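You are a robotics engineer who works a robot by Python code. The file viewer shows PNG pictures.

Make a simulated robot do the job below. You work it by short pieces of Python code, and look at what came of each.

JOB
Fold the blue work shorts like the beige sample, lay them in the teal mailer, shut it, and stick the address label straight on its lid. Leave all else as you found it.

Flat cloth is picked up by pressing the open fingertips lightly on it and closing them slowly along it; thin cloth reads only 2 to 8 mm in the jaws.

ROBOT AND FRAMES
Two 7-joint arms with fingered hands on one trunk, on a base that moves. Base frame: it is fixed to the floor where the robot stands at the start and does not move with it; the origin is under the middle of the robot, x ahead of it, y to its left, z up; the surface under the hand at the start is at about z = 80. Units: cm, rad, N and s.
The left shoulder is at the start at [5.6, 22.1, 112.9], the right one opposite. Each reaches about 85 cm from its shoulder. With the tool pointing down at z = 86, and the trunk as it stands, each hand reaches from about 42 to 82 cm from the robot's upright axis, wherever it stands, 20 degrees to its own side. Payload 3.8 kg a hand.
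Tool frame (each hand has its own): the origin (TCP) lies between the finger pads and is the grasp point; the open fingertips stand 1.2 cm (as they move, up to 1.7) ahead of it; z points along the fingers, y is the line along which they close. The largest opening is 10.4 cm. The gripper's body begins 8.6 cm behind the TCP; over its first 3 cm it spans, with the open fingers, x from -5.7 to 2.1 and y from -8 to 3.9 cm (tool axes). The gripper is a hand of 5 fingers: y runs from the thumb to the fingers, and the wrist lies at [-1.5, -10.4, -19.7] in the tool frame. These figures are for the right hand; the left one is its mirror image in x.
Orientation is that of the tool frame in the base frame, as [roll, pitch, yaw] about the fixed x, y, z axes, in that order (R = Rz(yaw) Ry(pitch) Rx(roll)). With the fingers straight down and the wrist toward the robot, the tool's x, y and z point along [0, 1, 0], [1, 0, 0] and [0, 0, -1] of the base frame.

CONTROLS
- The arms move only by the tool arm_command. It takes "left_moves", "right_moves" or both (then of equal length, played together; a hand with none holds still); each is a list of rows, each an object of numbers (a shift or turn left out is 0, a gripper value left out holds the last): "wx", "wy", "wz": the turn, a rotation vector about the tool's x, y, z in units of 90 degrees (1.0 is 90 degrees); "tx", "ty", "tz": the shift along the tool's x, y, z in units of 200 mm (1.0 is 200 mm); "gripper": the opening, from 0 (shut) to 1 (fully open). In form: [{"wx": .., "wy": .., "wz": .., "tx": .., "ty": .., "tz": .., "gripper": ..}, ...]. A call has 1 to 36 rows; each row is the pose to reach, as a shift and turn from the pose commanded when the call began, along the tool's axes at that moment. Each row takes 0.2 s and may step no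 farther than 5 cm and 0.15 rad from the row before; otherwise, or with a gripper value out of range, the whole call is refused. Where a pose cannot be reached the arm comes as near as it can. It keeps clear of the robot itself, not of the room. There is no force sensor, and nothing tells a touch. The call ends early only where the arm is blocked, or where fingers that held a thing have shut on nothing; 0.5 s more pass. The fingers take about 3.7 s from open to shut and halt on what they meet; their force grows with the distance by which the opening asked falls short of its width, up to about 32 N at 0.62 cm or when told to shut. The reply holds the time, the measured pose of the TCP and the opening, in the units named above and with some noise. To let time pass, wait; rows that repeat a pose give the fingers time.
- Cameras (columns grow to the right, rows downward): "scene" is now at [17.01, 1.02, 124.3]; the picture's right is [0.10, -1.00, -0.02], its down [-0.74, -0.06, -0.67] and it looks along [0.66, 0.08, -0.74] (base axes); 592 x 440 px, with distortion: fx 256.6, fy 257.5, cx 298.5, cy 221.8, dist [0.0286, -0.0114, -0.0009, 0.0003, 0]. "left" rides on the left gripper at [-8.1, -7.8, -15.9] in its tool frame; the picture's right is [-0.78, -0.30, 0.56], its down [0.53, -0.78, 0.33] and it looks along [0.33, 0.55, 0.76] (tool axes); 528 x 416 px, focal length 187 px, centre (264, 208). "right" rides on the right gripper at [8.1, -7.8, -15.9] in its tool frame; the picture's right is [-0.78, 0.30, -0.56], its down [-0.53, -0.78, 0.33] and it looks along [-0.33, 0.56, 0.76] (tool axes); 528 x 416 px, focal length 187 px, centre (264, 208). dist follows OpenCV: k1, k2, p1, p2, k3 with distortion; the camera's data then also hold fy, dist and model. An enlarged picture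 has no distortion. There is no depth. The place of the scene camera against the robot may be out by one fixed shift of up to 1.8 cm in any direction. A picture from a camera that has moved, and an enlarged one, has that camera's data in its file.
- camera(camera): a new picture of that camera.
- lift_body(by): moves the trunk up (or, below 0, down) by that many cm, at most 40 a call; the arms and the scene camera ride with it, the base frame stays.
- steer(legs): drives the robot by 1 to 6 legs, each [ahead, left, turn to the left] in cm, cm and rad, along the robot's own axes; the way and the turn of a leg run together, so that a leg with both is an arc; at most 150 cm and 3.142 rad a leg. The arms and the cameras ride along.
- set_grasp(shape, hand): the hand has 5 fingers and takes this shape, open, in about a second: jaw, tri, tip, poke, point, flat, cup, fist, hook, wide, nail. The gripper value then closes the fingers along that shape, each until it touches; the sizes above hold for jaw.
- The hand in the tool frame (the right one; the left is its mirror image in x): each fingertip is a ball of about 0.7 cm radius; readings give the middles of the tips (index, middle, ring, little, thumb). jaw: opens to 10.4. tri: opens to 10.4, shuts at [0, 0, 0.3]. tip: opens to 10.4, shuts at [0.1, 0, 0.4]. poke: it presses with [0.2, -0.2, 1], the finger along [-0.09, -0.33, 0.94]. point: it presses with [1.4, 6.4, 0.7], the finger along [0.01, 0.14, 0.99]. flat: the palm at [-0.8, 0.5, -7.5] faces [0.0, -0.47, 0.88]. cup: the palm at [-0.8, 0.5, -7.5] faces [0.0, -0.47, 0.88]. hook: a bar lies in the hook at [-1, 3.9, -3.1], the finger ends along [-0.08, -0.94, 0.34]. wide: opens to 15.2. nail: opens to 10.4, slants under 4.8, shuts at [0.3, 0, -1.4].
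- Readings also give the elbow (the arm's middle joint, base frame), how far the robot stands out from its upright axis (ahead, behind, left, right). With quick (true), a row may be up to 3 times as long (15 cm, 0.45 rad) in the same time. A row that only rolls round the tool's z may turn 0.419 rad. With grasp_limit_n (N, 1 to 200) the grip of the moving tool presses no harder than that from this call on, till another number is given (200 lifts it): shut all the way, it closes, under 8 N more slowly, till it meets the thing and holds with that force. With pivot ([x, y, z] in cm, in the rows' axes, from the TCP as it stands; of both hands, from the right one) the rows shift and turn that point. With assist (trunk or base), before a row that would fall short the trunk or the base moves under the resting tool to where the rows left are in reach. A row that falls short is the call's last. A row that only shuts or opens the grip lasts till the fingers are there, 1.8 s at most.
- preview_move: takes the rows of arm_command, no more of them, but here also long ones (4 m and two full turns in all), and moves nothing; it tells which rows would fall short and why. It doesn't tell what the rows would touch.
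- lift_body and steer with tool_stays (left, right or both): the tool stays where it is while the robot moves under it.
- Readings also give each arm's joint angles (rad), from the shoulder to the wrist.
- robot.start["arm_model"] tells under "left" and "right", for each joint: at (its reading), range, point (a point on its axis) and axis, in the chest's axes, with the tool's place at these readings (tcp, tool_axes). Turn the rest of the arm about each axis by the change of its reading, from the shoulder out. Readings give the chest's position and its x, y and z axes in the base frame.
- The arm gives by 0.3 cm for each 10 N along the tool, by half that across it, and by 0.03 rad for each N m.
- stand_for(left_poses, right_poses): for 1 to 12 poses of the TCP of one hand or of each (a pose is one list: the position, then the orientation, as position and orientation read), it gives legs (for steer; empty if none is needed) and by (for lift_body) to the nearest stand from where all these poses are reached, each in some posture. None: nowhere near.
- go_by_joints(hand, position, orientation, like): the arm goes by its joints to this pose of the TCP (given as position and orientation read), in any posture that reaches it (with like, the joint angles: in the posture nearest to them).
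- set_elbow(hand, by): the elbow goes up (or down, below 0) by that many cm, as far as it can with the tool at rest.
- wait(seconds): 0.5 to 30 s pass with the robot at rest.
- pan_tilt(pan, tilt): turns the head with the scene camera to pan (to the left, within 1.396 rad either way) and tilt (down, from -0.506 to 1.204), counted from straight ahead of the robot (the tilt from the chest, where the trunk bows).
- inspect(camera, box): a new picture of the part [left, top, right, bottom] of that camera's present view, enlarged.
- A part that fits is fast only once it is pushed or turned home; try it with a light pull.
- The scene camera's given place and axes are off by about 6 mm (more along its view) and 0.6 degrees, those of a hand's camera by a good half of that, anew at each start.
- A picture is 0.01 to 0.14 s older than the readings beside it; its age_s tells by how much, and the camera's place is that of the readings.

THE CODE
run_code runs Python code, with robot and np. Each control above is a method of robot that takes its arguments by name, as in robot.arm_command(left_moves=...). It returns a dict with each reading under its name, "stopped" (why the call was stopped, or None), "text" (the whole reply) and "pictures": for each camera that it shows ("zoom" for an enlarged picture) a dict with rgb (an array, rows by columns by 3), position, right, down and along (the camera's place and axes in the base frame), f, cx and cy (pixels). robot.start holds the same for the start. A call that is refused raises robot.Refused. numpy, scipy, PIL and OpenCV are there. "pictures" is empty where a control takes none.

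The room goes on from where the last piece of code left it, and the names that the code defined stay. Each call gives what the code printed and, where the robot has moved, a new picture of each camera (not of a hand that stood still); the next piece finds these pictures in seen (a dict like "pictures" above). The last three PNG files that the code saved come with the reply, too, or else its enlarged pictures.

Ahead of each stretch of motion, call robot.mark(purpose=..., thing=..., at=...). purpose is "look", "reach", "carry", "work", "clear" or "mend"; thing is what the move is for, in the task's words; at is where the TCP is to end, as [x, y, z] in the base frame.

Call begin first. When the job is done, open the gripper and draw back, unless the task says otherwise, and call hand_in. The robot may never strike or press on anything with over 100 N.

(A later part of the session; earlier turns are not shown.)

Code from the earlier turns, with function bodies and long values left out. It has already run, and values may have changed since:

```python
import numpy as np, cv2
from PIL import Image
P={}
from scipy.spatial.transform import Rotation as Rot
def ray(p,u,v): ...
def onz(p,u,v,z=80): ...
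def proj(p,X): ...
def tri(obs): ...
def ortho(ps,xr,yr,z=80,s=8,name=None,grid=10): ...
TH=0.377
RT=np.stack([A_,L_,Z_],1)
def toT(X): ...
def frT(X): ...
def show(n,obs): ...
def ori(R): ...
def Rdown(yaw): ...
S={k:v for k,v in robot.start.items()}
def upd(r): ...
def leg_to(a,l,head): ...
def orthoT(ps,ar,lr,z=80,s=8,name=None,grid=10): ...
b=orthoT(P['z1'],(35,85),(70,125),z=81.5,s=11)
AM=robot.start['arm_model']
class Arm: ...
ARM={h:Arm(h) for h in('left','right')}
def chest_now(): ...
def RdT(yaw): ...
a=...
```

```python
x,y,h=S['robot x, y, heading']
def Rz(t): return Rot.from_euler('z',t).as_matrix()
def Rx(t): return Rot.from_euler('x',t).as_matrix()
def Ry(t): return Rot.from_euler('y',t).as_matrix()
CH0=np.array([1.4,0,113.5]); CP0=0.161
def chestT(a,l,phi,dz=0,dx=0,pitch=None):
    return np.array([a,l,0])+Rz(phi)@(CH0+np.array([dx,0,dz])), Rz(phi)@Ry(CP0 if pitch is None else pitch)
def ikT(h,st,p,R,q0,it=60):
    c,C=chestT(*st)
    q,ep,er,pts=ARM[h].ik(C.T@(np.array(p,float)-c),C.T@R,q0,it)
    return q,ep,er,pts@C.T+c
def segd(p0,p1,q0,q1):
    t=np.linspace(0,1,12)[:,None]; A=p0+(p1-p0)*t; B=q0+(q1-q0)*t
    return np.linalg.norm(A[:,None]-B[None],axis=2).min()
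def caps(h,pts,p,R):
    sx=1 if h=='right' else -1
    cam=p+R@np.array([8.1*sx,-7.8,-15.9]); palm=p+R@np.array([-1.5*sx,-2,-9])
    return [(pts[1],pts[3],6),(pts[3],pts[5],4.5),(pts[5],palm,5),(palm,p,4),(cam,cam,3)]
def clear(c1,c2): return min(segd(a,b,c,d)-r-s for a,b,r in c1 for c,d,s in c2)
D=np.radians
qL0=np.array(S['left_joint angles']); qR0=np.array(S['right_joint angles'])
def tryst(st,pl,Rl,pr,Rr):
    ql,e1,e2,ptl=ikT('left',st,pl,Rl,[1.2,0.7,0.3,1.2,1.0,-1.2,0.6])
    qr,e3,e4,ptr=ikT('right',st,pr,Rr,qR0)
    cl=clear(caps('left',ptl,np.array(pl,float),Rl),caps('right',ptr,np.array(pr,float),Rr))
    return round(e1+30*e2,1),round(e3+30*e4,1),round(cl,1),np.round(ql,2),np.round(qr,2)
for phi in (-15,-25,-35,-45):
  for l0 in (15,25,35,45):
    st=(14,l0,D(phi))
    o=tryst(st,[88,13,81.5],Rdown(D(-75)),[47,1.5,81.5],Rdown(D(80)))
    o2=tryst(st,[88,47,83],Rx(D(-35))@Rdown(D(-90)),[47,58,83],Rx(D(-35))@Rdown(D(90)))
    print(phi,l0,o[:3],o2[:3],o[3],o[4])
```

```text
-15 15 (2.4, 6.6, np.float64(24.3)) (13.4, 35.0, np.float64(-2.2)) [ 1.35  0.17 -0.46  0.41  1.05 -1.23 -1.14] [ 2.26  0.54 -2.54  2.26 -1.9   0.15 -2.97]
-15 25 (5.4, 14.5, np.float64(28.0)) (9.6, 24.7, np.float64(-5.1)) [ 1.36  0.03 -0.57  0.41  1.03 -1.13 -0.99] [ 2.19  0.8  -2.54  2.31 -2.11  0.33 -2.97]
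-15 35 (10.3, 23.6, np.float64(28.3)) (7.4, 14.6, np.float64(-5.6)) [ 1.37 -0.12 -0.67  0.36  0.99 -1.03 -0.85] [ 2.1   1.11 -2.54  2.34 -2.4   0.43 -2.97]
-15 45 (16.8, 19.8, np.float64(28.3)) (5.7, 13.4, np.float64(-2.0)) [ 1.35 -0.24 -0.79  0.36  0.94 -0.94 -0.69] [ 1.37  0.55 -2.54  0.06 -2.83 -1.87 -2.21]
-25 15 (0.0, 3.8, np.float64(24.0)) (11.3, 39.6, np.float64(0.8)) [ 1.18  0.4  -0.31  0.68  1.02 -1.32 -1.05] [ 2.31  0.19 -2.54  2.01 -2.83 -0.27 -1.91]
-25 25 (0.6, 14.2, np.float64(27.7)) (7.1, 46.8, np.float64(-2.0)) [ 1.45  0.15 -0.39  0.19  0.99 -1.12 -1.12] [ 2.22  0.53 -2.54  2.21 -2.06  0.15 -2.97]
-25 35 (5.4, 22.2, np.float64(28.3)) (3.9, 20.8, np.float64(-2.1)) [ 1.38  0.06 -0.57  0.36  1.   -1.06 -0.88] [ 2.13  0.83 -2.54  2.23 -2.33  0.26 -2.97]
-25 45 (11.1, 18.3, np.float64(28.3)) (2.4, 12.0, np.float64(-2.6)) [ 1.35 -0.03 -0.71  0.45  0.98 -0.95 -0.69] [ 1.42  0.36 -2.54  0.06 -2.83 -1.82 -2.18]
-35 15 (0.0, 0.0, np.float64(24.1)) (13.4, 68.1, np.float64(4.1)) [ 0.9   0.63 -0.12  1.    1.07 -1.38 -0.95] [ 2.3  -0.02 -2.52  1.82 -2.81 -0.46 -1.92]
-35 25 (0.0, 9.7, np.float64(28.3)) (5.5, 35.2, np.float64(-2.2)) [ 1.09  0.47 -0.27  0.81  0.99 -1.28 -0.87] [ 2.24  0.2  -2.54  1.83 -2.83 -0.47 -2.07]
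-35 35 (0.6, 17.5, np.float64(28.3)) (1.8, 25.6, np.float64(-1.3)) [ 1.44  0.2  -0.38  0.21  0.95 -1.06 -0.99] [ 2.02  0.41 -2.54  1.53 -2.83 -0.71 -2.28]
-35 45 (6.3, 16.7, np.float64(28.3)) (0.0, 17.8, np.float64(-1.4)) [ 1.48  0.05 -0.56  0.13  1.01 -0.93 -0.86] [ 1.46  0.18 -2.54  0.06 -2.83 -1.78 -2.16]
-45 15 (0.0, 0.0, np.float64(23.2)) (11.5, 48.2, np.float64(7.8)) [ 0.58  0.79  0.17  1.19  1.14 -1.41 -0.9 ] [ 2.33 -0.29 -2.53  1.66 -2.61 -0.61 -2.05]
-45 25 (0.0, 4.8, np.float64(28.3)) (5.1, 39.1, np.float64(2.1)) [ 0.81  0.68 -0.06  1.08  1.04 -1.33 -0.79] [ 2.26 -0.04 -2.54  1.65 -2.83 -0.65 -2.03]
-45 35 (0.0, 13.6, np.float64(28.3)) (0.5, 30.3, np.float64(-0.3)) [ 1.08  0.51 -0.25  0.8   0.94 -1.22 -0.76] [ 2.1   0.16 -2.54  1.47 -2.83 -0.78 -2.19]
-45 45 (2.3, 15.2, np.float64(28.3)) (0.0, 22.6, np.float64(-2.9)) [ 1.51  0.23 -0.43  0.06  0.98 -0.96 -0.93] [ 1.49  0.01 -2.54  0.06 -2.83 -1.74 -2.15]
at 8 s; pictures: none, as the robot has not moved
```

```python
rng=np.random.default_rng(0)
def margin(h,q): r=ARM[h].rng; return float(np.min(np.minimum(q-r[:,0],r[:,1]-q)))
def sols(h,st,p,R,n=14,seeds=()):
    out=[]; r=ARM[h].rng
    for k in range(n+len(seeds)):
        q0=seeds[k] if k<len(seeds) else r[:,0]+(r[:,1]-r[:,0])*(0.2+0.6*rng.random(7))
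        q,ep,er,pts=ikT(h,st,p,R,q0,50)
        if ep<0.15 and er<0.01: out.append((q,pts))
    return out
qRf=np.array([1.745,0.717,-1.351,1.752,1.07,-1.45,1.02])
import time; t0=time.time()
for phi in (-25,-35,-45):
  for l0 in (25,35,45,55):
    st=(14,l0,D(phi)); row=[]
    for pl,Rl,pr,Rr in [([88,13,81.5],Rdown(D(-75)),[47,1.5,81.5],Rdown(D(80))),([88,30,96],Rdown(D(-80)),[47,30,104],Rdown(D(80))),([88,47,83],Rx(D(-35))@Rdown(D(-90)),[47,58,83],Rx(D(-35))@Rdown(D(90)))]:
        sl=sols('left',st,pl,Rl,3,[qL0]); sr=sols('right',st,pr,Rr,4,[qRf,qR0])
        best=max([clear(caps('left',a[1],np.array(pl,float),Rl),caps('right',b[1],np.array(pr,float),Rr)) for a in sl for b in sr],default=-99)
        row.append((len(sl),len(sr),round(float(best),1)))
    print(phi,l0,row)
print(time.time()-t0)
```

```text
-25 25 [(0, 3, -99.0), (3, 3, 7.7), (0, 0, -99.0)]
-25 35 [(0, 3, -99.0), (2, 1, 14.4), (0, 0, -99.0)]
-25 45 [(0, 4, -99.0), (0, 4, -99.0), (0, 0, -99.0)]
-25 55 [(0, 4, -99.0), (0, 5, -99.0), (0, 2, -99.0)]
-35 25 [(3, 4, 28.3), (4, 4, 6.9), (0, 0, -99.0)]
-35 35 [(0, 3, -99.0), (3, 3, 11.8), (0, 0, -99.0)]
-35 45 [(0, 3, -99.0), (1, 1, 17.5), (3, 0, -99.0)]
-35 55 [(0, 5, -99.0), (0, 4, -99.0), (3, 0, -99.0)]
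-45 25 [(4, 3, 28.3), (4, 2, 3.1), (0, 0, -99.0)]
-45 35 [(4, 2, 28.3), (4, 2, 11.3), (0, 0, -99.0)]
-45 45 [(0, 2, -99.0), (3, 3, 19.4), (4, 0, -99.0)]
-45 55 [(0, 0, -99.0), (4, 3, 21.8), (4, 0, -99.0)]
4.913241863250732
at 8 s; pictures: none, as the robot has not moved
```

```python
for a in (84,88,92,96,100,106):
    r=robot.stand_for(left_poses=[list(frT([a,56,81]))+ori(RdT(0))],right_poses=[list(frT([a,12,81]))+ori(RdT(0))]); print(a,r['text'].replace('\n',' | '))
def Rt(psi,roll=0,pitch=0): return Rx(D(roll))@Ry(D(-pitch))@Rdown(D(psi))
for phi in (-25,-35,-45):
  for l0 in (45,55,65,75):
    st=(13,l0,D(phi)); row=[]
    pl=[88,47,83]; pr=[47,57,83]
    Rl=Rt(-80,-25,15); sl=sols('left',st,pl,Rl,3,[qL0])
    for psi,roll in [(90,0),(90,-20),(60,0),(60,-20),(30,-20),(0,-20),(0,-40)]:
        Rr=Rt(psi,roll,0); sr=sols('right',st,pr,Rr,5,[qRf,qR0])
        best=max([clear(caps('left',a[1],np.array(pl,float),Rl),caps('right',b[1],np.array(pr,float),Rr)) for a in sl for b in sr],default=-99)
        row.append((len(sr),round(float(best))))
    print(phi,l0,len(sl),row)
```

```text
84 legs: [[15.0, 0.0, 0.0]] | by: -10.0
88 legs: [[15.0, 0.0, 0.0]] | by: -10.0
92 legs: [[15.0, 0.0, 0.0]] | by: -10.0
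96 legs: [[112.5, 0.0, 0.0]] | by: -20.0
100 legs: [[112.5, 0.0, 0.0]] | by: -20.0
106 legs: [[112.5, 0.0, 0.0]] | by: -20.0
-25 45 3 [(5, 13), (4, 6), (5, 9), (6, 4), (5, 1), (0, -99), (0, -99)]
-25 55 4 [(5, 17), (3, 12), (4, 15), (4, 10), (5, 8), (5, 5), (1, 3)]
-25 65 3 [(5, 18), (2, 15), (6, 20), (4, 16), (3, 12), (4, 10), (7, 6)]
-25 75 0 [(4, -99), (3, -99), (3, -99), (6, -99), (6, -99), (7, -99), (7, -99)]
-35 45 3 [(1, 9), (0, -99), (4, 6), (0, -99), (0, -99), (0, -99), (0, -99)]
-35 55 3 [(6, 17), (3, 12), (4, 13), (5, 9), (6, 6), (5, 3), (0, -99)]
-35 65 3 [(5, 15), (3, 12), (3, 16), (4, 12), (4, 9), (5, 5), (6, 3)]
-35 75 4 [(4, 18), (2, 15), (3, 19), (5, 16), (4, 14), (6, 10), (6, 9)]
-45 45 3 [(0, -99), (0, -99), (2, 5), (0, -99), (0, -99), (0, -99), (0, -99)]
-45 55 4 [(5, 14), (0, -99), (4, 10), (4, 7), (5, 3), (0, -99), (0, -99)]
-45 65 4 [(3, 19), (2, 16), (3, 18), (5, 13), (4, 11), (5, 7), (6, 6)]
-45 75 4 [(2, 19), (2, 18), (5, 20), (4, 20), (5, 17), (5, 15), (6, 11)]
at 8 s; pictures: scene
```

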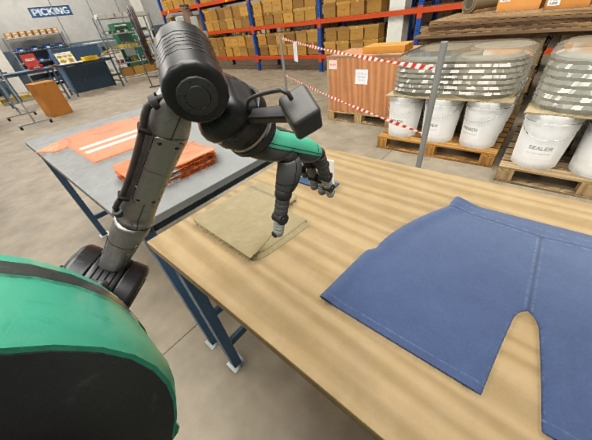

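```python
from scipy.spatial.transform import Slerp
from scipy.interpolate import PchipInterpolator
def pose(h):
    return RT.T@np.array(S[h+'_position']), RT.T@Rot.from_euler('xyz',S[h+'_orientation']).as_matrix()
def standT():
    x,y,hh=S['robot x, y, heading']; t=RT.T@np.array([x,y,0]); return (t[0],t[1],hh-TH)
def dense(p0,R0,g0,wps,ts=None,N=400):
    ps=np.array([p0]+[w[0] for w in wps],float); Rs=Rot.from_matrix([R0]+[w[1] for w in wps])
    gs=[g0]
    for w in wps: gs.append(gs[-1] if len(w)<3 or w[2] is None else w[2])
    if ts is None:
        d=np.maximum(np.linalg.norm(np.diff(ps,axis=0),axis=1),30*(Rs[:-1].inv()*Rs[1:]).magnitude())+1e-3
        ts=np.r_[0,np.cumsum(d)]/d.sum()
    u=np.linspace(0,1,N)
    return u,PchipInterpolator(ts,ps)(u),Slerp(ts,Rs)(u),np.interp(u,ts,gs)
def plan(left=None,right=None,v=3.5,w=0.12,start=None,n=None,ease=True,sync=False):
    ds={}
    for h,wp in(('left',left),('right',right)):
        if wp is None: continue
        p0,R0=start[h] if start and h in start else pose(h)
        ts=None
        if sync: ts=np.linspace(0,1,len(wp)+1)
        ds[h]=dense(p0,R0,GR[h],wp,ts)
    cost=np.max([np.maximum(np.linalg.norm(np.diff(d[1],axis=0),axis=1)/v,(d[2][:-1].inv()*d[2][1:]).magnitude()/w) for d in ds.values()],axis=0)+1e-6
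    cum=np.r_[0,np.cumsum(cost)]; T=cum[-1]
    if n is None: n=int(np.ceil(T+(2 if ease and T>1.5 else 0)))
    n=max(n,1)
    if ease and n>=4:
        sp=np.ones(n); sp[0]=sp[-1]=0.35; sp[1]=sp[-2]=0.75
    else: sp=np.ones(n)
    s=np.cumsum(sp)/sp.sum()*T
    out={}
    for h,d in ds.items():
        uu=np.clip(np.interp(s,cum,d[0]),0,1)
        out[h]=[(np.array([np.interp(x,d[0],d[1][:,i]) for i in range(3)]),Slerp(d[0],d[2])(x).as_matrix(),float(np.interp(x,d[0],d[3]))) for x in uu]
    return out
GR={'left':1.0,'right':1.0}; CMD={}
def rows(p0,R0,path):
    o=[]
    for p,R,g in path:
        t=R0.T@(p-p0)/20; w=Rot.from_matrix(R0.T@R).as_rotvec()/(np.pi/2)
        o.append(dict(tx=float(t[0]),ty=float(t[1]),tz=float(t[2]),wx=float(w[0]),wy=float(w[1]),wz=float(w[2]),gripper=float(np.clip(g,0,1))))
    return o
def status(hs=('left','right')):
    for h in hs:
        p,R=pose(h); s=f"{h} {np.round(p,2)} w={S[h+'_gripper_width']}"
        if h in CMD: s+=f" err={np.round(p-CMD[h][0],2)} rot={np.round(Rot.from_matrix(R@CMD[h][1].T).as_rotvec(),3)}"
        print(s,'q',S[h+'_joint angles'])
def play(paths,usecmd=False,quiet=False,**kw):
    n=len(next(iter(paths.values()))); i=0; r=None
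    base={h:(CMD[h] if usecmd and h in CMD else pose(h)) for h in paths}
    while i<n:
        j=min(n,i+36)
        r=upd(robot.arm_command(**{h+'_moves':rows(*base[h],paths[h][i:j]) for h in paths},**kw))
        for h in paths:
            base[h]=CMD[h]=paths[h][j-1][:2]; GR[h]=paths[h][j-1][2]
        if r['stopped']:
            print('STOPPED',r['stopped']); print(r['text'][:600])
            for h in paths: CMD.pop(h,None)
            break
        i=j
    if not quiet: status(list(paths))
    return r
def prev(paths,step=1):
    r=robot.preview_move(**{h+'_moves':rows(*pose(h),(paths[h][::-1][::step])[::-1]) for h in paths}); print(r['text']); return r
def sim(paths,st=None,q0=None,verbose=True):
    st=st or standT(); q={h:np.array(q0[h] if q0 and h in q0 else S[h+'_joint angles']) for h in paths}
    n=len(next(iter(paths.values()))); worst={h:0 for h in paths}; mm={h:9 for h in paths}; cl=99; low={h:999 for h in paths}; log=[]
    for i in range(n):
        cs={}
        for h in paths:
            p,R,g=paths[h][i]; q[h],ep,er,pts=ikT(h,st,p,R,q[h]); worst[h]=max(worst[h],ep+30*er); mm[h]=min(mm[h],margin(h,q[h])); cs[h]=caps(h,pts,p,R); low[h]=min(low[h],pts[3][2])
        if len(cs)==2: cl=min(cl,clear(cs['left'],cs['right']))
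        log.append(cs)
    if verbose: print('worst',{h:round(v,2) for h,v in worst.items()},'margin',{h:round(v,2) for h,v in mm.items()},'clear',round(float(cl),1),'elbow z',{h:round(float(v)) for h,v in low.items()},{h:np.round(v,2).tolist() for h,v in q.items()})
    return q,log
def mark(purpose,thing,p): robot.mark(purpose=purpose,thing=thing,at=[float(x) for x in frT(p)])
def Rg(psi,tilt=0,roll=0):
    # pointing down, closing line at heading psi; tilt about the closing line; then roll about the bench's ahead axis
    return Rx(D(roll))@Rdown(D(psi))@Ry(D(tilt))
st1=(15,31,D(-28)); st2=(15,53,D(-28))
gl=(np.array([88,13,81.5]),Rg(-72,10)); gr=(np.array([47,1.5,81.5]),Rg(75))
print(gl[1][:,2])
for q,pts in sols('right',st1,*gr,10,[qRf]): print('R',np.round(q,2),np.round(pts[3]),round(margin('right',q),2))
for q,pts in sols('left',st1,*gl,6,[qL0]): print('L',np.round(q,2),np.round(pts[3]),round(margin('left',q),2))
```

```text
[ 0.16514923  0.05366024 -0.98480775]
R [ 1.33  0.96 -1.43  1.85  1.86 -1.09 -1.08] [ 15. -19. 106.] 0.67
R [ 0.66  0.63 -0.55  1.85  1.4  -1.6  -1.05] [ 14. -12.  93.] 0.41
R [ 0.56  0.46 -0.38  1.85  1.25 -1.76 -1.09] [15. -8. 89.] 0.25
R [ 1.9   0.89 -2.11  1.85  2.24 -0.82 -1.26] [ 17. -19. 115.] 0.46
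R [ 0.69  0.67 -0.6   1.85 -1.7   1.56  2.1 ] [ 14. -13.  93.] 0.45
R [ 0.7   0.68 -0.61  1.85  1.45 -1.55 -1.04] [ 14. -13.  94.] 0.46
R [-0.97  2.43  0.66  1.85 -0.5   0.67  1.62] [ 20. -17. 121.] 0.14
R [-0.98  2.42  0.68  1.85 -0.53  0.67  1.64] [ 20. -17. 120.] 0.15
R [ 0.92  0.85 -0.92  1.85  1.63 -1.34 -1.03] [ 14. -16.  99.] 0.67
L [ 1.23  0.29 -0.66  0.75  0.95 -1.02 -0.7 ] [ 56.  42. 101.] 0.69
L [ 1.31  0.37 -0.96  0.75 -1.94  0.93  2.5 ] [ 57.  43. 103.] 0.5
L [ 1.18  0.22 -0.46  0.74  0.79 -1.07 -0.75] [ 55.  40. 100.] 0.62
L [ 1.84  0.29 -2.47  0.75 -0.39  0.51  2.24] [ 58.  40. 114.] 0.1
L [ 1.17 -0.11  0.36  0.75  0.08 -1.2  -1.04] [ 52.  34. 100.] 0.29
at 8 s; pictures: none, as the robot has not moved
```

```python
qR1=np.array([1.1,0.92,-1.15,1.85,1.73,-1.2,-1.05]); qL1=np.array([1.23,0.29,-0.66,0.75,0.95,-1.02,-0.7])
def fold1(gl,gr,shift=22,lf=30.1):
    pl,pr=gl[0],gr[0]
    l1=lf-shift/2
    up=plan(left=[([pl[0],pl[1]+1.5,pl[2]+5],Rg(-75,10)),([pl[0],l1,pl[2]+12],Rg(-80,10,-5))],
            right=[([pr[0],pr[1]+3,pr[2]+10.5],Rg(78)),([pr[0]+0.3,l1,pr[2]+23.5],Rg(85,0,-5))],start={'left':gl,'right':gr},sync=True,v=2.5)
    s2={h:(up[h][-1][0]+np.array([0,shift,0]),up[h][-1][1]) for h in up}
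    dn=plan(left=[([pl[0],2*lf-pl[1]-2.5,pl[2]+7],Rg(-83,12,-18)),([pl[0],2*lf-pl[1],pl[2]+2],Rg(-85,14,-28))],
            right=[([pr[0],2*lf-pr[1]-5.5,pr[2]+13],Rg(88,0,-14)),([pr[0],2*lf-pr[1],pr[2]+2],Rg(90,0,-22))],start=s2,sync=True,v=2.5)
    return up,dn
up,dn=fold1(gl,gr)
for phi,l0 in [(-24,29),(-28,31),(-28,33),(-32,34)]:
    print(phi,l0)
    q,_=sim(up,(15,l0,D(phi)),{'left':qL1,'right':qR1}); q,_=sim(dn,(15,l0+22,D(phi)),q)
print([round(float(np.linalg.norm(a[0]-b[0])),1) for a,b in zip(up['left']+dn['left'],up['right']+dn['right'])])
```

```text
-24 29
worst {'left': 0.02, 'right': 0.02} margin {'left': 0.62, 'right': 0.45} clear 17.5 elbow z {'left': 102, 'right': 103} {'left': [1.29, 0.43, -0.55, 0.96, 1.15, -1.29, -0.85], 'right': [1.62, 0.46, -1.08, 1.97, 1.86, -1.5, -0.37]}
worst {'left': 0.01, 'right': 0.02} margin {'left': 0.72, 'right': 0.22} clear 2.8 elbow z {'left': 95, 'right': 107} {'left': [0.88, 0.51, -0.22, 0.97, 1.56, -1.1, -1.41], 'right': [1.52, -0.18, -1.63, 1.61, 1.42, -1.3, -0.2]}
-28 31
worst {'left': 0.02, 'right': 0.02} margin {'left': 0.69, 'right': 0.49} clear 18.8 elbow z {'left': 101, 'right': 102} {'left': [1.25, 0.5, -0.53, 1.03, 1.15, -1.29, -0.8], 'right': [1.62, 0.43, -1.08, 1.92, 1.88, -1.52, -0.45]}
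worst {'left': 0.01, 'right': 0.02} margin {'left': 0.73, 'right': 0.22} clear 4.2 elbow z {'left': 95, 'right': 107} {'left': [0.8, 0.57, -0.19, 1.06, 1.57, -1.06, -1.36], 'right': [1.52, -0.19, -1.64, 1.61, 1.43, -1.3, -0.26]}
-28 33
worst {'left': 0.02, 'right': 0.02} margin {'left': 0.6, 'right': 0.48} clear 19.7 elbow z {'left': 102, 'right': 103} {'left': [1.28, 0.45, -0.55, 0.98, 1.12, -1.27, -0.79], 'right': [1.61, 0.48, -1.07, 1.92, 1.9, -1.53, -0.49]}
worst {'left': 0.01, 'right': 0.02} margin {'left': 0.74, 'right': 0.28} clear 5.2 elbow z {'left': 95, 'right': 107} {'left': [0.83, 0.54, -0.21, 1.04, 1.54, -1.04, -1.34], 'right': [1.52, -0.12, -1.63, 1.66, 1.43, -1.31, -0.28]}
-32 34
worst {'left': 0.02, 'right': 0.01} margin {'left': 0.73, 'right': 0.46} clear 20.4 elbow z {'left': 101, 'right': 102} {'left': [1.22, 0.54, -0.52, 1.07, 1.13, -1.28, -0.74], 'right': [1.62, 0.41, -1.09, 1.85, 1.9, -1.55, -0.55]}
worst {'left': 0.02, 'right': 0.02} margin {'left': 0.74, 'right': 0.24} clear 6.1 elbow z {'left': 94, 'right': 107} {'left': [0.74, 0.61, -0.17, 1.13, 1.57, -1.01, -1.3], 'right': [1.52, -0.16, -1.63, 1.63, 1.44, -1.31, -0.34]}
[42.6, 42.6, 42.6, 42.5, 42.5, 42.6, 42.5, 42.4, 42.3, 42.2, 42.2, 42.2, 42.2, 42.3, 42.3, 42.3, 42.2, 42.1, 42.1, 42.2, 42.2, 42.3, 42.3, 42.3, 42.4, 42.5, 42.5, 42.6, 42.6]
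at 8 s; pictures: none, as the robot has not moved
```

```python
st1=(14.5,34,D(-30))
def restand(p,R,stFrom,stTo):
    # pose fixed to the robot: as it is at stand stFrom -> where it is at stand stTo
    M=Rz(stTo[2]-stFrom[2]); return np.array([stTo[0],stTo[1],0])+M@(np.array(p,float)-np.array([stFrom[0],stFrom[1],0])),M@R
p,R=restand([47,1.5,95],Rg(75),st1,standT()); print(p)
mark('reach','blue work shorts',[47,1.5,95])
r=upd(robot.go_by_joints(hand='right',position=[float(v) for v in frT(p)],orientation=[float(v) for v in ori(RT@R)],like=[1.25,0.85,-1.15,1.9,1.75,-1.2,-0.95]))
print(r['stopped'],S['time']); status()
if not r['stopped']:
    r=upd(robot.steer(legs=[leg_to(st1[0],st1[1],TH+st1[2])])); print(r['stopped'],standT(),S['time']); status()
    r=upd(robot.pan_tilt(pan=0.1,tilt=0.6))
```

```text
[47.4050457  21.94463359 95.        ]
None 13.1
left [ 42.7   61.89 102.74] w=10.37 q [0.503, 0.937, 0.209, 2.463, 1.059, -1.93, 0.632]
right [47.38 21.91 94.98] w=10.37 q [1.384, 0.894, -1.093, 1.805, 1.936, -1.445, -0.958]
stopped in leg 1: the robot was blocked (the scanner: something stands in the base's way); the commanded pose is now the measured one (np.float64(13.849629128159641), np.float64(33.784041691491446), -0.473) 19.4
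left [ 61.61  41.16 102.73] w=10.37 q [0.503, 0.937, 0.209, 2.463, 1.059, -1.93, 0.632]
right [48.    3.29 94.96] w=10.37 q [1.384, 0.894, -1.094, 1.803, 1.934, -1.445, -0.958]
at 21 s; pictures: scene, right, left
```

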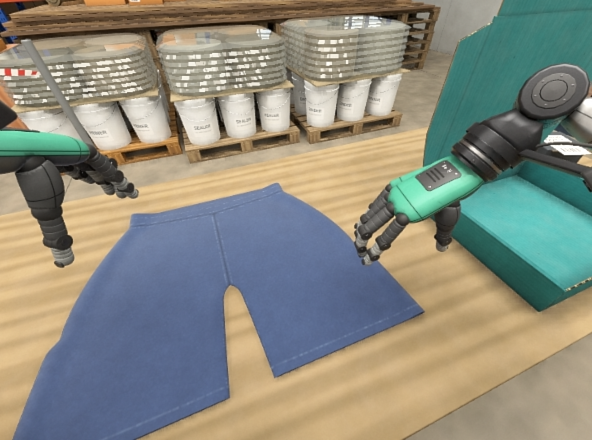

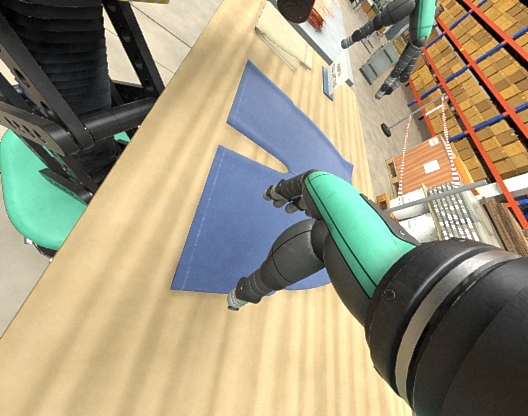

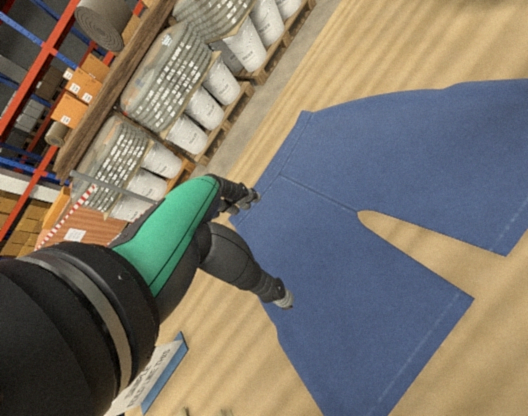

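```python
P['s4']=seen['scene'];P['r4']=seen['right'];P['l4']=seen['left']
print(standT(),S['stands out'])
P['z16']=robot.inspect(camera='right',box=[0,0,240,260])['pictures']['zoom']
P['z17']=robot.inspect(camera='right',box=[240,0,360,110])['pictures']['zoom']
a=orthoT(P['s4'],(35,100),(-8,68),z=80.3,s=6);b=orthoT(P['l4'],(35,100),(-8,68),z=80.3,s=6);c=orthoT(P['r4'],(35,100),(-8,68),z=80.3,s=6)
Image.fromarray(np.hstack([a,b,c])).save('o1.png')
Image.fromarray(P['z16']['rgb']).save('o2.png');Image.fromarray(P['z17']['rgb']).save('o3.png')
show('hemR inner',[(P['s4'],275,377),(P['l4'],504,255),(P['r4'],219,145),(P['r3'],103,380)])
show('hemR outer',[(P['s4'],425,312),(P['r4'],170,290),(P['r3'],272,414)])
show('hemL inner',[(P['s4'],229,398),(P['l4'],474,298),(P['r4'],226,123),(P['r3'],40,368),(P['l3'],494,172)])
show('waist R',[(P['s4'],278,183),(P['l4'],302,110)])
show('waist L',[(P['s4'],133,214),(P['r3'],157,85),(P['l3'],288,100),(P['s3'],456,197)])
```

```text
(np.float64(13.849629128159641), np.float64(33.784041691491446), -0.473) [54.0, 39.0, 54.0, 51.0]
hemR inner [30.88 40.61 79.63] [43.66 26.39 79.63] [0.57, 1.04, 0.4, 0.21]
hemR outer [41.07 13.92 79.85] [43.31 -2.18 79.85] [0.38, 0.23, 0.27]
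hemL inner [28.34 47.12 79.85] [43.7  33.38 79.85] [0.83, 0.9, 0.48, 0.11, 0.55]
waist R [81.89 43.28 80.48] [92.07 10.09 80.48] [0.17, 0.17]
waist L [66.73 79.12 81.57] [91.17 49.   81.57] [0.24, 0.22, 0.19, 0.2]
at 21 s; pictures: o1.png, o2.png, o3.png
```

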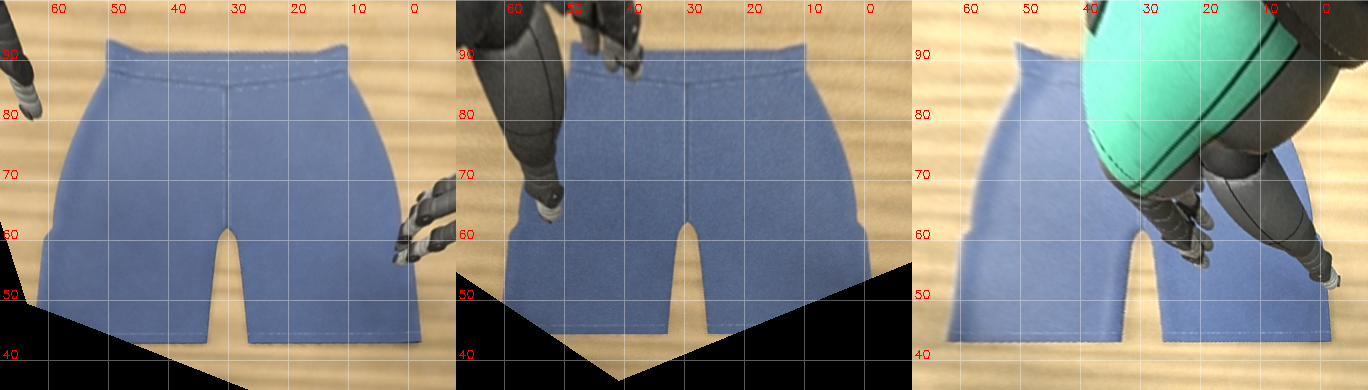

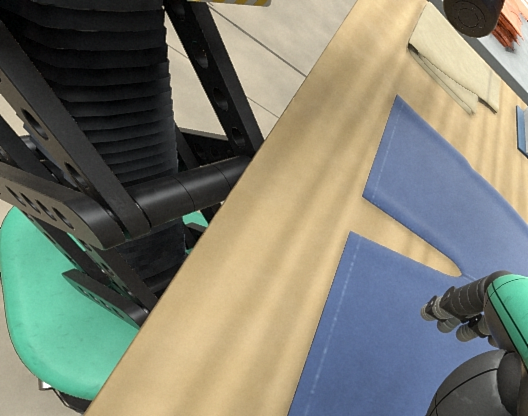

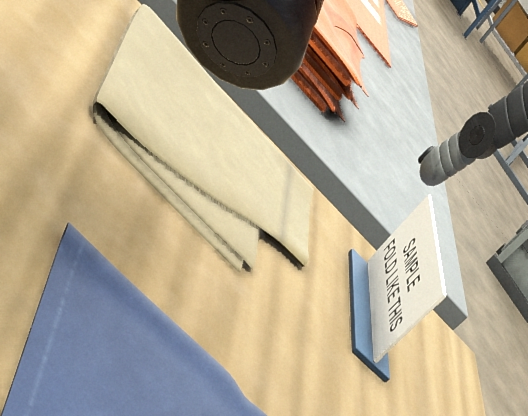

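```python
GL=(np.array([87.8,12.9,81.5]),Rg(-78,8)); GRr=(np.array([46.3,1.6,81.5]),Rg(80))
pa=plan(left=[([79,22,94],Rg(-60,5),0.6),([GL[0][0],GL[0][1],84.5],GL[1],0.45)],right=[([47,2.2,89],Rg(79),0.6),([GRr[0][0],GRr[0][1],84.5],GRr[1],0.45)],sync=True,v=3.0)
print(len(pa['left'])); sim(pa); prev(pa)
```

```text
17
worst {'left': 0.99, 'right': 0.01} margin {'left': 0.07, 'right': 0.56} clear 24.4 elbow z {'left': 98, 'right': 104} {'left': [1.47, 0.1, -0.64, 0.29, 1.07, -1.02, -0.98], 'right': [1.21, 0.95, -1.17, 1.78, 1.86, -1.32, -1.17]}
left hand would fall short: row 17 (row 17: the arm is stretched; short by 1.0 cm and 0.017 rad; the last pose is in reach with the trunk moved by -15.0 cm; with assist the robot looks for a place from which the rows are in reach)
left fingertips at the last pose, as now bent (base frame): [[79.6, 39.2, 84.2], [81.1, 40.0, 84.3], [82.5, 40.8, 85.0], [83.3, 41.8, 87.1], [73.6, 49.2, 84.4]]
right fingertips at the last pose, as now bent (base frame): [[40.7, 24.1, 84.2], [42.3, 24.5, 84.1], [44.0, 24.9, 84.5], [45.5, 25.0, 86.4], [43.6, 12.7, 84.3]]
at 21 s; pictures: scene
```

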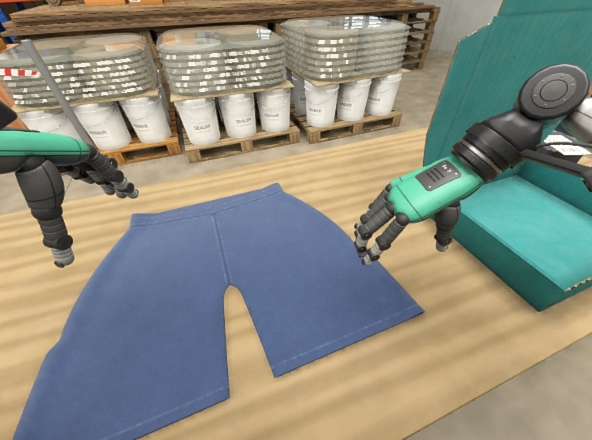

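```python
for psi,tilt,a in [(-70,12,87.5),(-65,12,87.5),(-65,15,87.5),(-70,16,87.5),(-60,12,87.5)]:
    pa=plan(left=[([79,22,94],Rg(-55,8),0.6),([a,13.0,81.0],Rg(psi,tilt),0.45)])
    print(psi,tilt); sim(pa); r=robot.preview_move(left_moves=rows(*pose('left'),pa['left'])); print(r['text'].split('\n')[0])
```

```text
-70 12
worst {'left': 0.01} margin {'left': 0.08} clear 99.0 elbow z {'left': 98} {'left': [1.33, 0.14, -0.69, 0.5, 0.91, -0.91, -0.72]}
every row is in reach
-65 12
worst {'left': 0.02} margin {'left': 0.08} clear 99.0 elbow z {'left': 98} {'left': [1.3, 0.15, -0.7, 0.57, 0.83, -0.91, -0.56]}
every row is in reach
-65 15
worst {'left': 0.02} margin {'left': 0.08} clear 99.0 elbow z {'left': 98} {'left': [1.27, 0.18, -0.73, 0.65, 0.77, -0.91, -0.5]}
every row is in reach
-70 16
worst {'left': 0.02} margin {'left': 0.08} clear 99.0 elbow z {'left': 98} {'left': [1.27, 0.18, -0.73, 0.64, 0.84, -0.9, -0.63]}
every row is in reach
-60 12
worst {'left': 0.01} margin {'left': 0.08} clear 99.0 elbow z {'left': 98} {'left': [1.28, 0.16, -0.72, 0.62, 0.75, -0.92, -0.41]}
every row is in reach
at 21 s; pictures: scene
```

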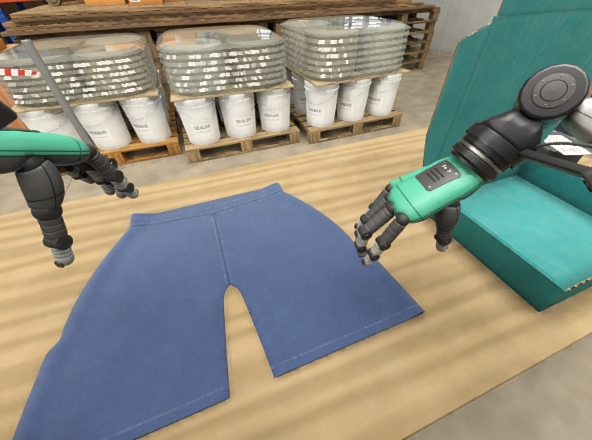

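```python
GL=(np.array([87.3,13.0,81.5]),Rg(-68,12))
pa=plan(left=[([79,22,94],Rg(-52,8),0.6),([GL[0][0],GL[0][1],84.0],GL[1],0.45)],right=[([47,2.2,89],Rg(79),0.6),([GRr[0][0],GRr[0][1],84.0],GRr[1],0.45)],sync=True,v=3.0)
mark('reach','blue work shorts',GL[0])
r=play(pa); print(r['text'])
def tips(h):
    p,R=pose(h); return np.round(np.array(S[h+'_fingertips'])@R.T+p,2)
print(tips('left'),tips('right'))
```

```text
left [87.3  13.02 84.06] w=4.58 err=[0.   0.02 0.06] rot=[ 0.001  0.001 -0.001] q [1.333, 0.183, -0.737, 0.625, 0.892, -0.977, -0.586]
right [46.25  1.58 84.02] w=4.58 err=[-0.05 -0.02  0.02] rot=[-0.005  0.005 -0.004] q [1.176, 0.944, -1.148, 1.78, 1.84, -1.319, -1.166]
time: 24.9
left_position: [76.38, 44.24, 84.06]
left_orientation: [-3.14, -0.209, 0.76]
left_gripper_width: 4.58
left_shape: jaw
left_fingertips: [[-0.61, 3.06, 0.42], [1.15, 2.98, 0.33], [2.74, 3.14, -0.03], [4.3, 3.3, -1.17], [-0.02, -3.06, 0.33]]
left_joint angles: [1.333, 0.183, -0.737, 0.625, 0.892, -0.977, -0.586]
left_elbow: [35.61, 58.91, 103.79]
right_position: [42.42, 18.49, 84.02]
right_orientation: [-3.136, -0.004, -2.943]
right_gripper_width: 4.58
right_shape: jaw
right_fingertips: [[0.62, 2.95, 0.4], [-1.12, 3.14, 0.39], [-2.74, 3.04, -0.02], [-4.33, 3.31, -1.19], [0.02, -3.08, 0.34]]
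right_joint angles: [1.176, 0.944, -1.148, 1.78, 1.84, -1.319, -1.166]
right_elbow: [18.5, -9.5, 103.89]
left joints allow a turn about the tool's z of: [0.175, -1.396]
right joints allow a turn about the tool's z of: [3.491, -2.269]
trunk travel left (down, up): [-20.9, 24.7]
robot x, y, heading: [0.44, 36.51, -0.096]
stands out: [81.0, 39.0, 36.0, 52.0]
chest position: [1.75, 36.46, 113.66]
chest axes: [[0.9828, -0.0924, -0.1596], [0.0936, 0.9956, 0.0], [0.1589, -0.015, 0.9872]]
head pan, tilt: [0.099, 0.6]
[[87.97  9.99 83.52]
 [89.52 10.7  83.97]
 [90.96 11.1  84.65]
 [92.21 11.43 86.09]
 [86.2  15.87 83.74]] [[46.16  4.59 83.61]
 [47.91  4.46 83.61]
 [49.48  4.08 84.01]
 [51.1   4.07 85.17]
 [45.68 -1.45 83.7 ]]
at 25 s; pictures: scene, right, left
```

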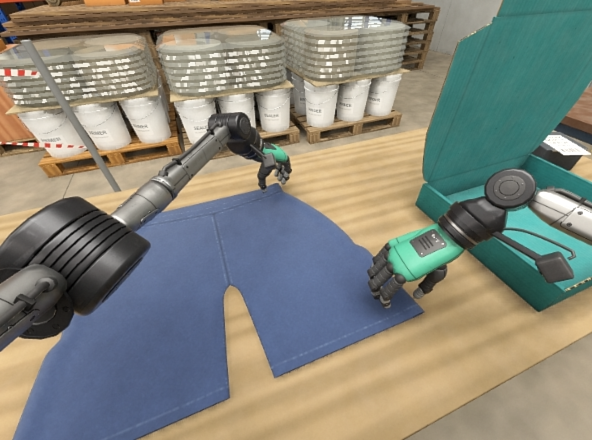

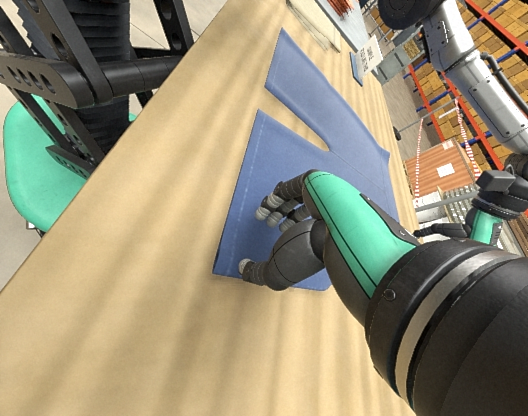

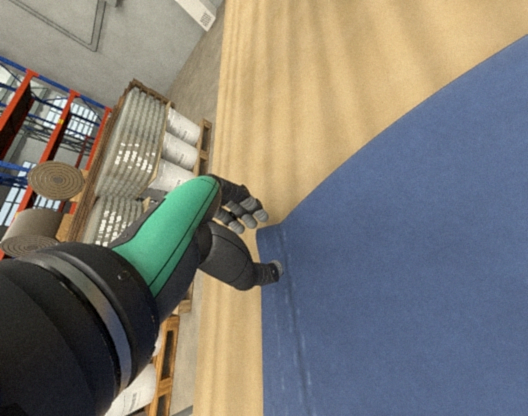

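```python
P['s5']=seen['scene'];P['r5']=seen['right'];P['l5']=seen['left']
P['z18']=robot.inspect(camera='right',box=[190,180,330,300])['pictures']['zoom']
P['z19']=robot.inspect(camera='left',box=[200,180,340,300])['pictures']['zoom']
def draw(p,pts,name=None,col=(255,0,0),r=3):
    im=p['rgb'].copy()
    for X in pts:
        u,v=proj(p,frT(X)); cv2.circle(im,(int(round(u)),int(round(v))),r,col,1)
    if name: Image.fromarray(im).save(name)
    return im
tr=tips('right');tl=tips('left')
a=draw(P['z18'],list(tr)+[[t[0],t[1],80.3] for t in tr]); b=draw(P['z19'],list(tl)+[[t[0],t[1],80.3] for t in tl])
Image.fromarray(np.hstack([a,b])).save('o1.png')
show('hemR outer',[(P['r5'],213,273),(P['r4'],170,290),(P['r3'],272,414)])
show('hemR inner',[(P['r5'],258,109),(P['r4'],219,145),(P['r3'],103,380)])
show('waist R',[(P['l5'],256,229),(P['l4'],302,110)])
```

```text
hemR outer [41.14 14.21 79.98] [43.48 -1.93 79.98] [0.08, 0.16, 0.16]
hemR inner [30.6  40.79 79.64] [43.46 26.66 79.64] [0.08, 0.11, 0.19]
waist R [81.49 43.38 81.1 ] [91.73 10.34 81.1 ] [0.08, 0.08]
at 25 s; pictures: o1.png
```

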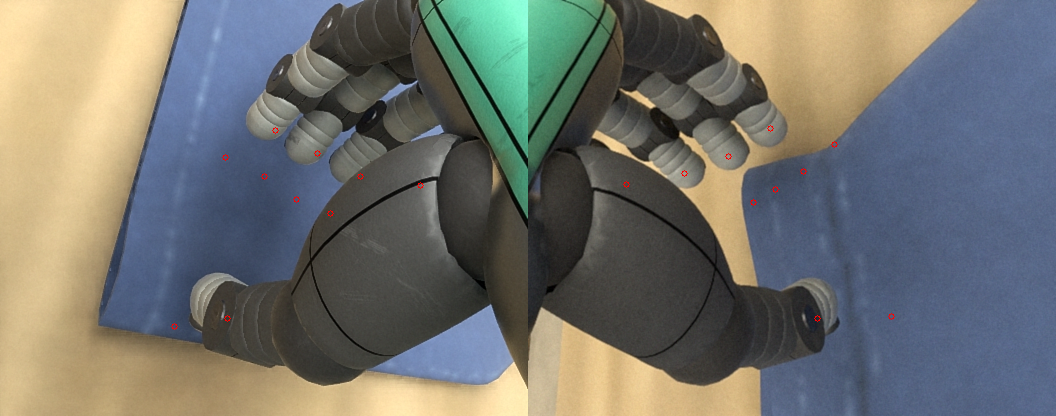

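```python
Rl=GL[1]@Rx(0.03); Rr=GRr[1]@Rx(0.012)
for h,R in(('left',Rl),('right',Rr)):
    print(h,np.round((np.array(S[h+'_fingertips'])@R.T)[:,2],2))
```

```text
left [-0.63 -0.17  0.51  1.94 -0.24]
right [-0.44 -0.43 -0.02  1.15 -0.3 ]
at 25 s; pictures: none, as the robot has not moved
```

```python
Rl=GL[1]@Rx(-0.028); Rr=GRr[1]@Rx(-0.01)
for h,R in(('left',Rl),('right',Rr)):
    print(h,np.round((np.array(S[h+'_fingertips'])@R.T)[:,2],2))
pl=np.array([87.3,13.4,81.65]); pr=np.array([46.3,1.75,81.55])
r=play(plan(left=[(pl,Rl)],right=[(pr,Rr)],v=0.8),usecmd=True)
print(S['left_fingertips'],S['right_fingertips'])
def touch(hs,step=0.25,thr=0.09,zmin=80.4,e0=None):
    act=list(hs)
    while act:
        act=[h for h in act if pose(h)[0][2]-CMD[h][0][2]-(e0 or {}).get(h,0)<thr and CMD[h][0][2]-step>=zmin]
        if not act: break
        r=play({h:[(CMD[h][0]-[0,0,step],CMD[h][1],GR[h])] for h in act},usecmd=True)
        for h in act: print('  ',S[h+'_fingertips'])
        if r['stopped']: break
touch(['left','right'],zmin=80.85,e0={'left':0.04,'right':0.01})
```

```text
left [-0.45 -0.    0.68  2.13 -0.41]
right [-0.37 -0.36  0.05  1.22 -0.37]
left [87.33 13.41 81.69] w=4.6 err=[0.03 0.01 0.04] rot=[0.005 0.    0.004] q [1.283, 0.197, -0.724, 0.641, 0.899, -0.922, -0.611]
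right [46.31  1.8  81.56] w=4.6 err=[0.01 0.05 0.01] rot=[-0.001  0.002  0.   ] q [1.154, 0.935, -1.185, 1.751, 1.836, -1.272, -1.215]
[[-0.61, 3.06, 0.42], [1.1, 3.08, 0.34], [2.74, 3.14, -0.03], [4.3, 3.3, -1.17], [-0.02, -3.06, 0.33]] [[0.62, 2.95, 0.4], [-1.12, 3.14, 0.39], [-2.74, 3.04, -0.02], [-4.33, 3.31, -1.19], [0.0, -3.2, 0.28]]
left [87.34 13.38 81.44] w=4.6 err=[ 0.04 -0.02  0.04] rot=[0.005 0.    0.004] q [1.285, 0.192, -0.723, 0.625, 0.901, -0.915, -0.618]
right [46.27  1.78 81.39] w=4.6 err=[-0.03  0.03  0.09] rot=[-0.001  0.    -0.002] q [1.15, 0.937, -1.185, 1.751, 1.836, -1.269, -1.218]
   [[-0.61, 3.06, 0.42], [1.1, 3.08, 0.34], [2.74, 3.14, -0.03], [4.3, 3.3, -1.17], [-0.02, -3.06, 0.33]]
   [[0.62, 2.95, 0.4], [-1.12, 3.14, 0.39], [-2.74, 3.04, -0.02], [-4.33, 3.31, -1.19], [0.0, -3.2, 0.28]]
left [87.23 13.41 81.33] w=4.62 err=[-0.07  0.01  0.18] rot=[0.005 0.    0.004] q [1.279, 0.192, -0.724, 0.63, 0.899, -0.913, -0.616]
right [46.3   1.8  81.35] w=4.69 err=[-0.    0.05  0.3 ] rot=[-0.002 -0.002 -0.002] q [1.148, 0.934, -1.185, 1.747, 1.834, -1.267, -1.22]
   [[-0.61, 3.06, 0.42], [1.1, 3.08, 0.34], [2.74, 3.14, -0.03], [4.3, 3.3, -1.17], [-0.02, -3.06, 0.33]]
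   [[0.62, 2.95, 0.4], [-1.11, 3.08, 0.39], [-2.74, 3.04, -0.02], [-4.33, 3.31, -1.19], [0.0, -3.2, 0.28]]
at 28 s; pictures: scene, right, left
```

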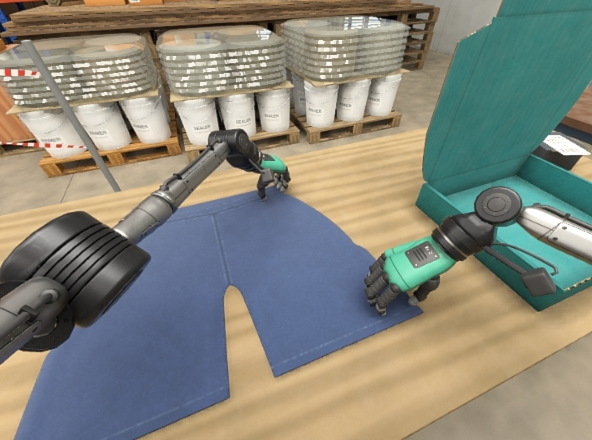

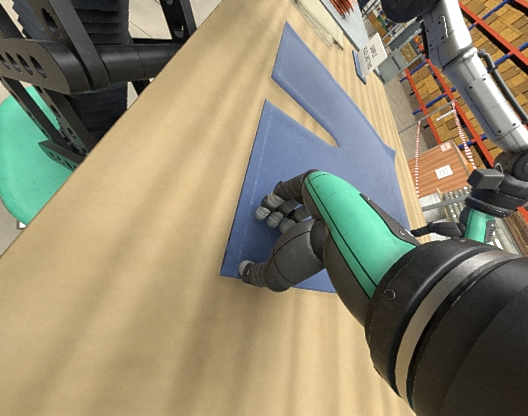

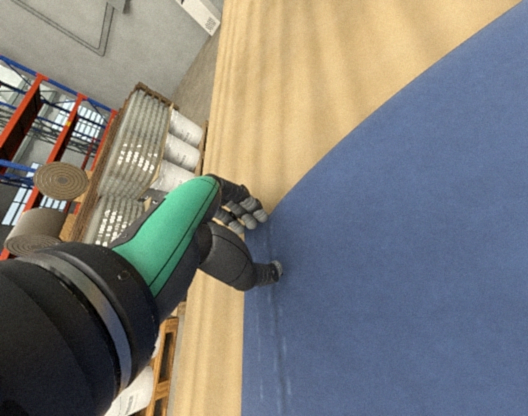

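```python
mark('work','blue work shorts',CMD['left'][0])
def closing(h,shift,n=10,z=None,g1=0.0):
    p,R=CMD[h]; g0=GR[h]; out=[]
    for i in range(1,n+1):
        q=p+np.array(shift)*i/n
        if z is not None: q[2]=z
        out.append((q,R,g0+(g1-g0)*i/n))
    return out+[out[-1]]*2
yl=Rl[:,1].copy(); yl[2]=0; yr=Rr[:,1].copy(); yr[2]=0
r=play({'left':closing('left',-1.0*yl),'right':closing('right',1.0*yr,z=81.2)},usecmd=True)
print(S['left_fingertips'],S['right_fingertips'])
P['z18']=robot.inspect(camera='right',box=[190,180,330,300])['pictures']['zoom']
P['z19']=robot.inspect(camera='left',box=[200,180,340,300])['pictures']['zoom']
P['z20']=robot.inspect(camera='scene',box=[350,240,470,330])['pictures']['zoom']
```

```text
left [86.86 14.28 81.35] w=0.47 err=[-0.08 -0.05  0.2 ] rot=[ 0.002 -0.001 -0.006] q [1.237, 0.241, -0.719, 0.728, 0.899, -0.937, -0.599]
right [46.42  2.7  81.45] w=0.3 err=[-0.05 -0.04  0.25] rot=[-0.001  0.     0.   ] q [1.148, 0.922, -1.187, 1.763, 1.822, -1.26, -1.194]
[[-0.62, 1.22, 0.42], [1.11, 0.79, 0.17], [2.7, 0.52, -0.03], [4.3, 0.67, -1.23], [-0.23, -0.05, 0.01]] [[0.79, 0.95, 0.44], [-1.17, 1.07, 0.42], [-2.78, 0.58, 0.07], [-4.19, 0.72, -1.18], [-0.12, -0.05, -0.07]]
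at 31 s; pictures: scene, right, left, 064_zoom.png, 065_zoom.png, 066_zoom.png
```

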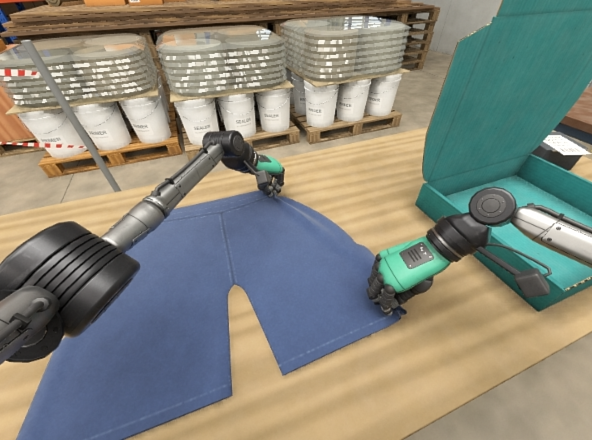

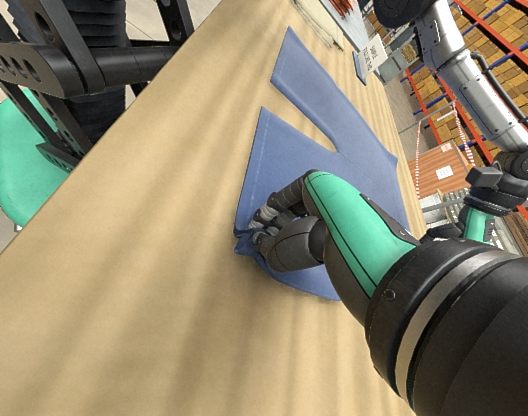

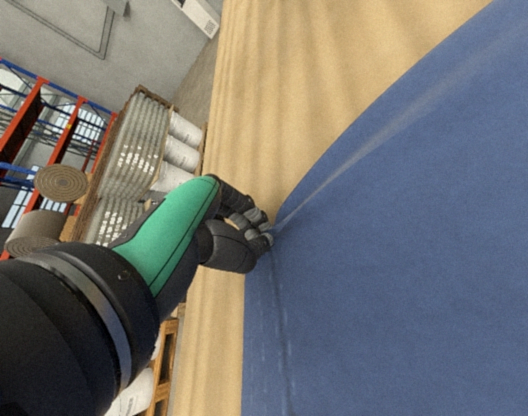

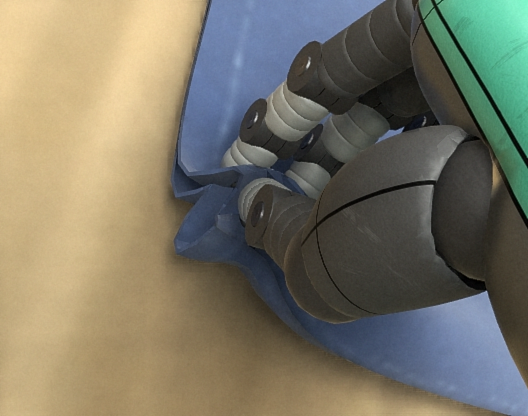

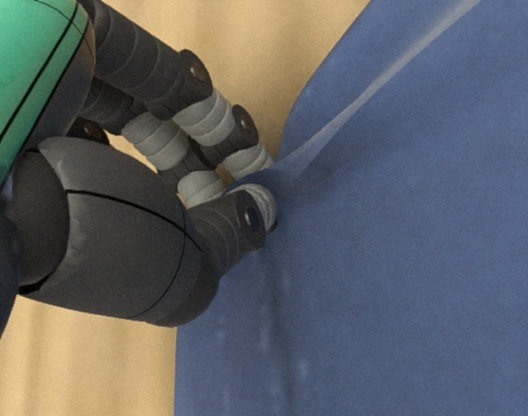

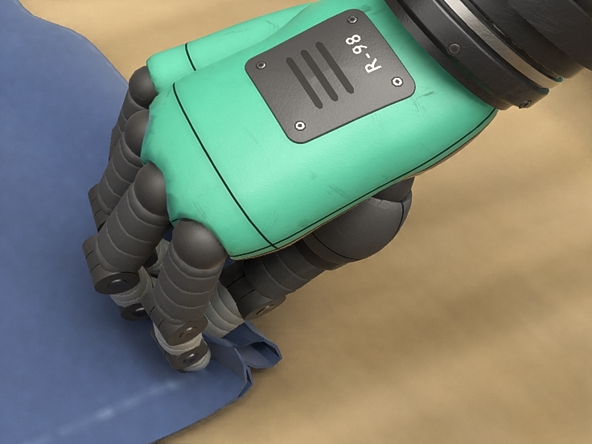

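```python
P['s6']=seen['scene']
a=orthoT(P['s5'],(35,100),(-8,68),z=80.2,s=8,grid=5);b=orthoT(P['s6'],(35,100),(-8,68),z=80.2,s=8,grid=5)
Image.fromarray(np.hstack([a,b])).save('o1.png')
print(tips('left'),tips('right'))
```

```text
[[86.82 12.94 80.84]
 [88.19 13.95 81.44]
 [89.49 14.77 81.96]
 [90.76 15.14 83.47]
 [86.63 14.24 81.29]] [[45.81  3.78 81.02]
 [47.76  3.55 81.04]
 [49.26  2.79 81.38]
 [50.67  2.67 82.64]
 [46.53  2.63 81.52]]
at 31 s; pictures: o1.png
```

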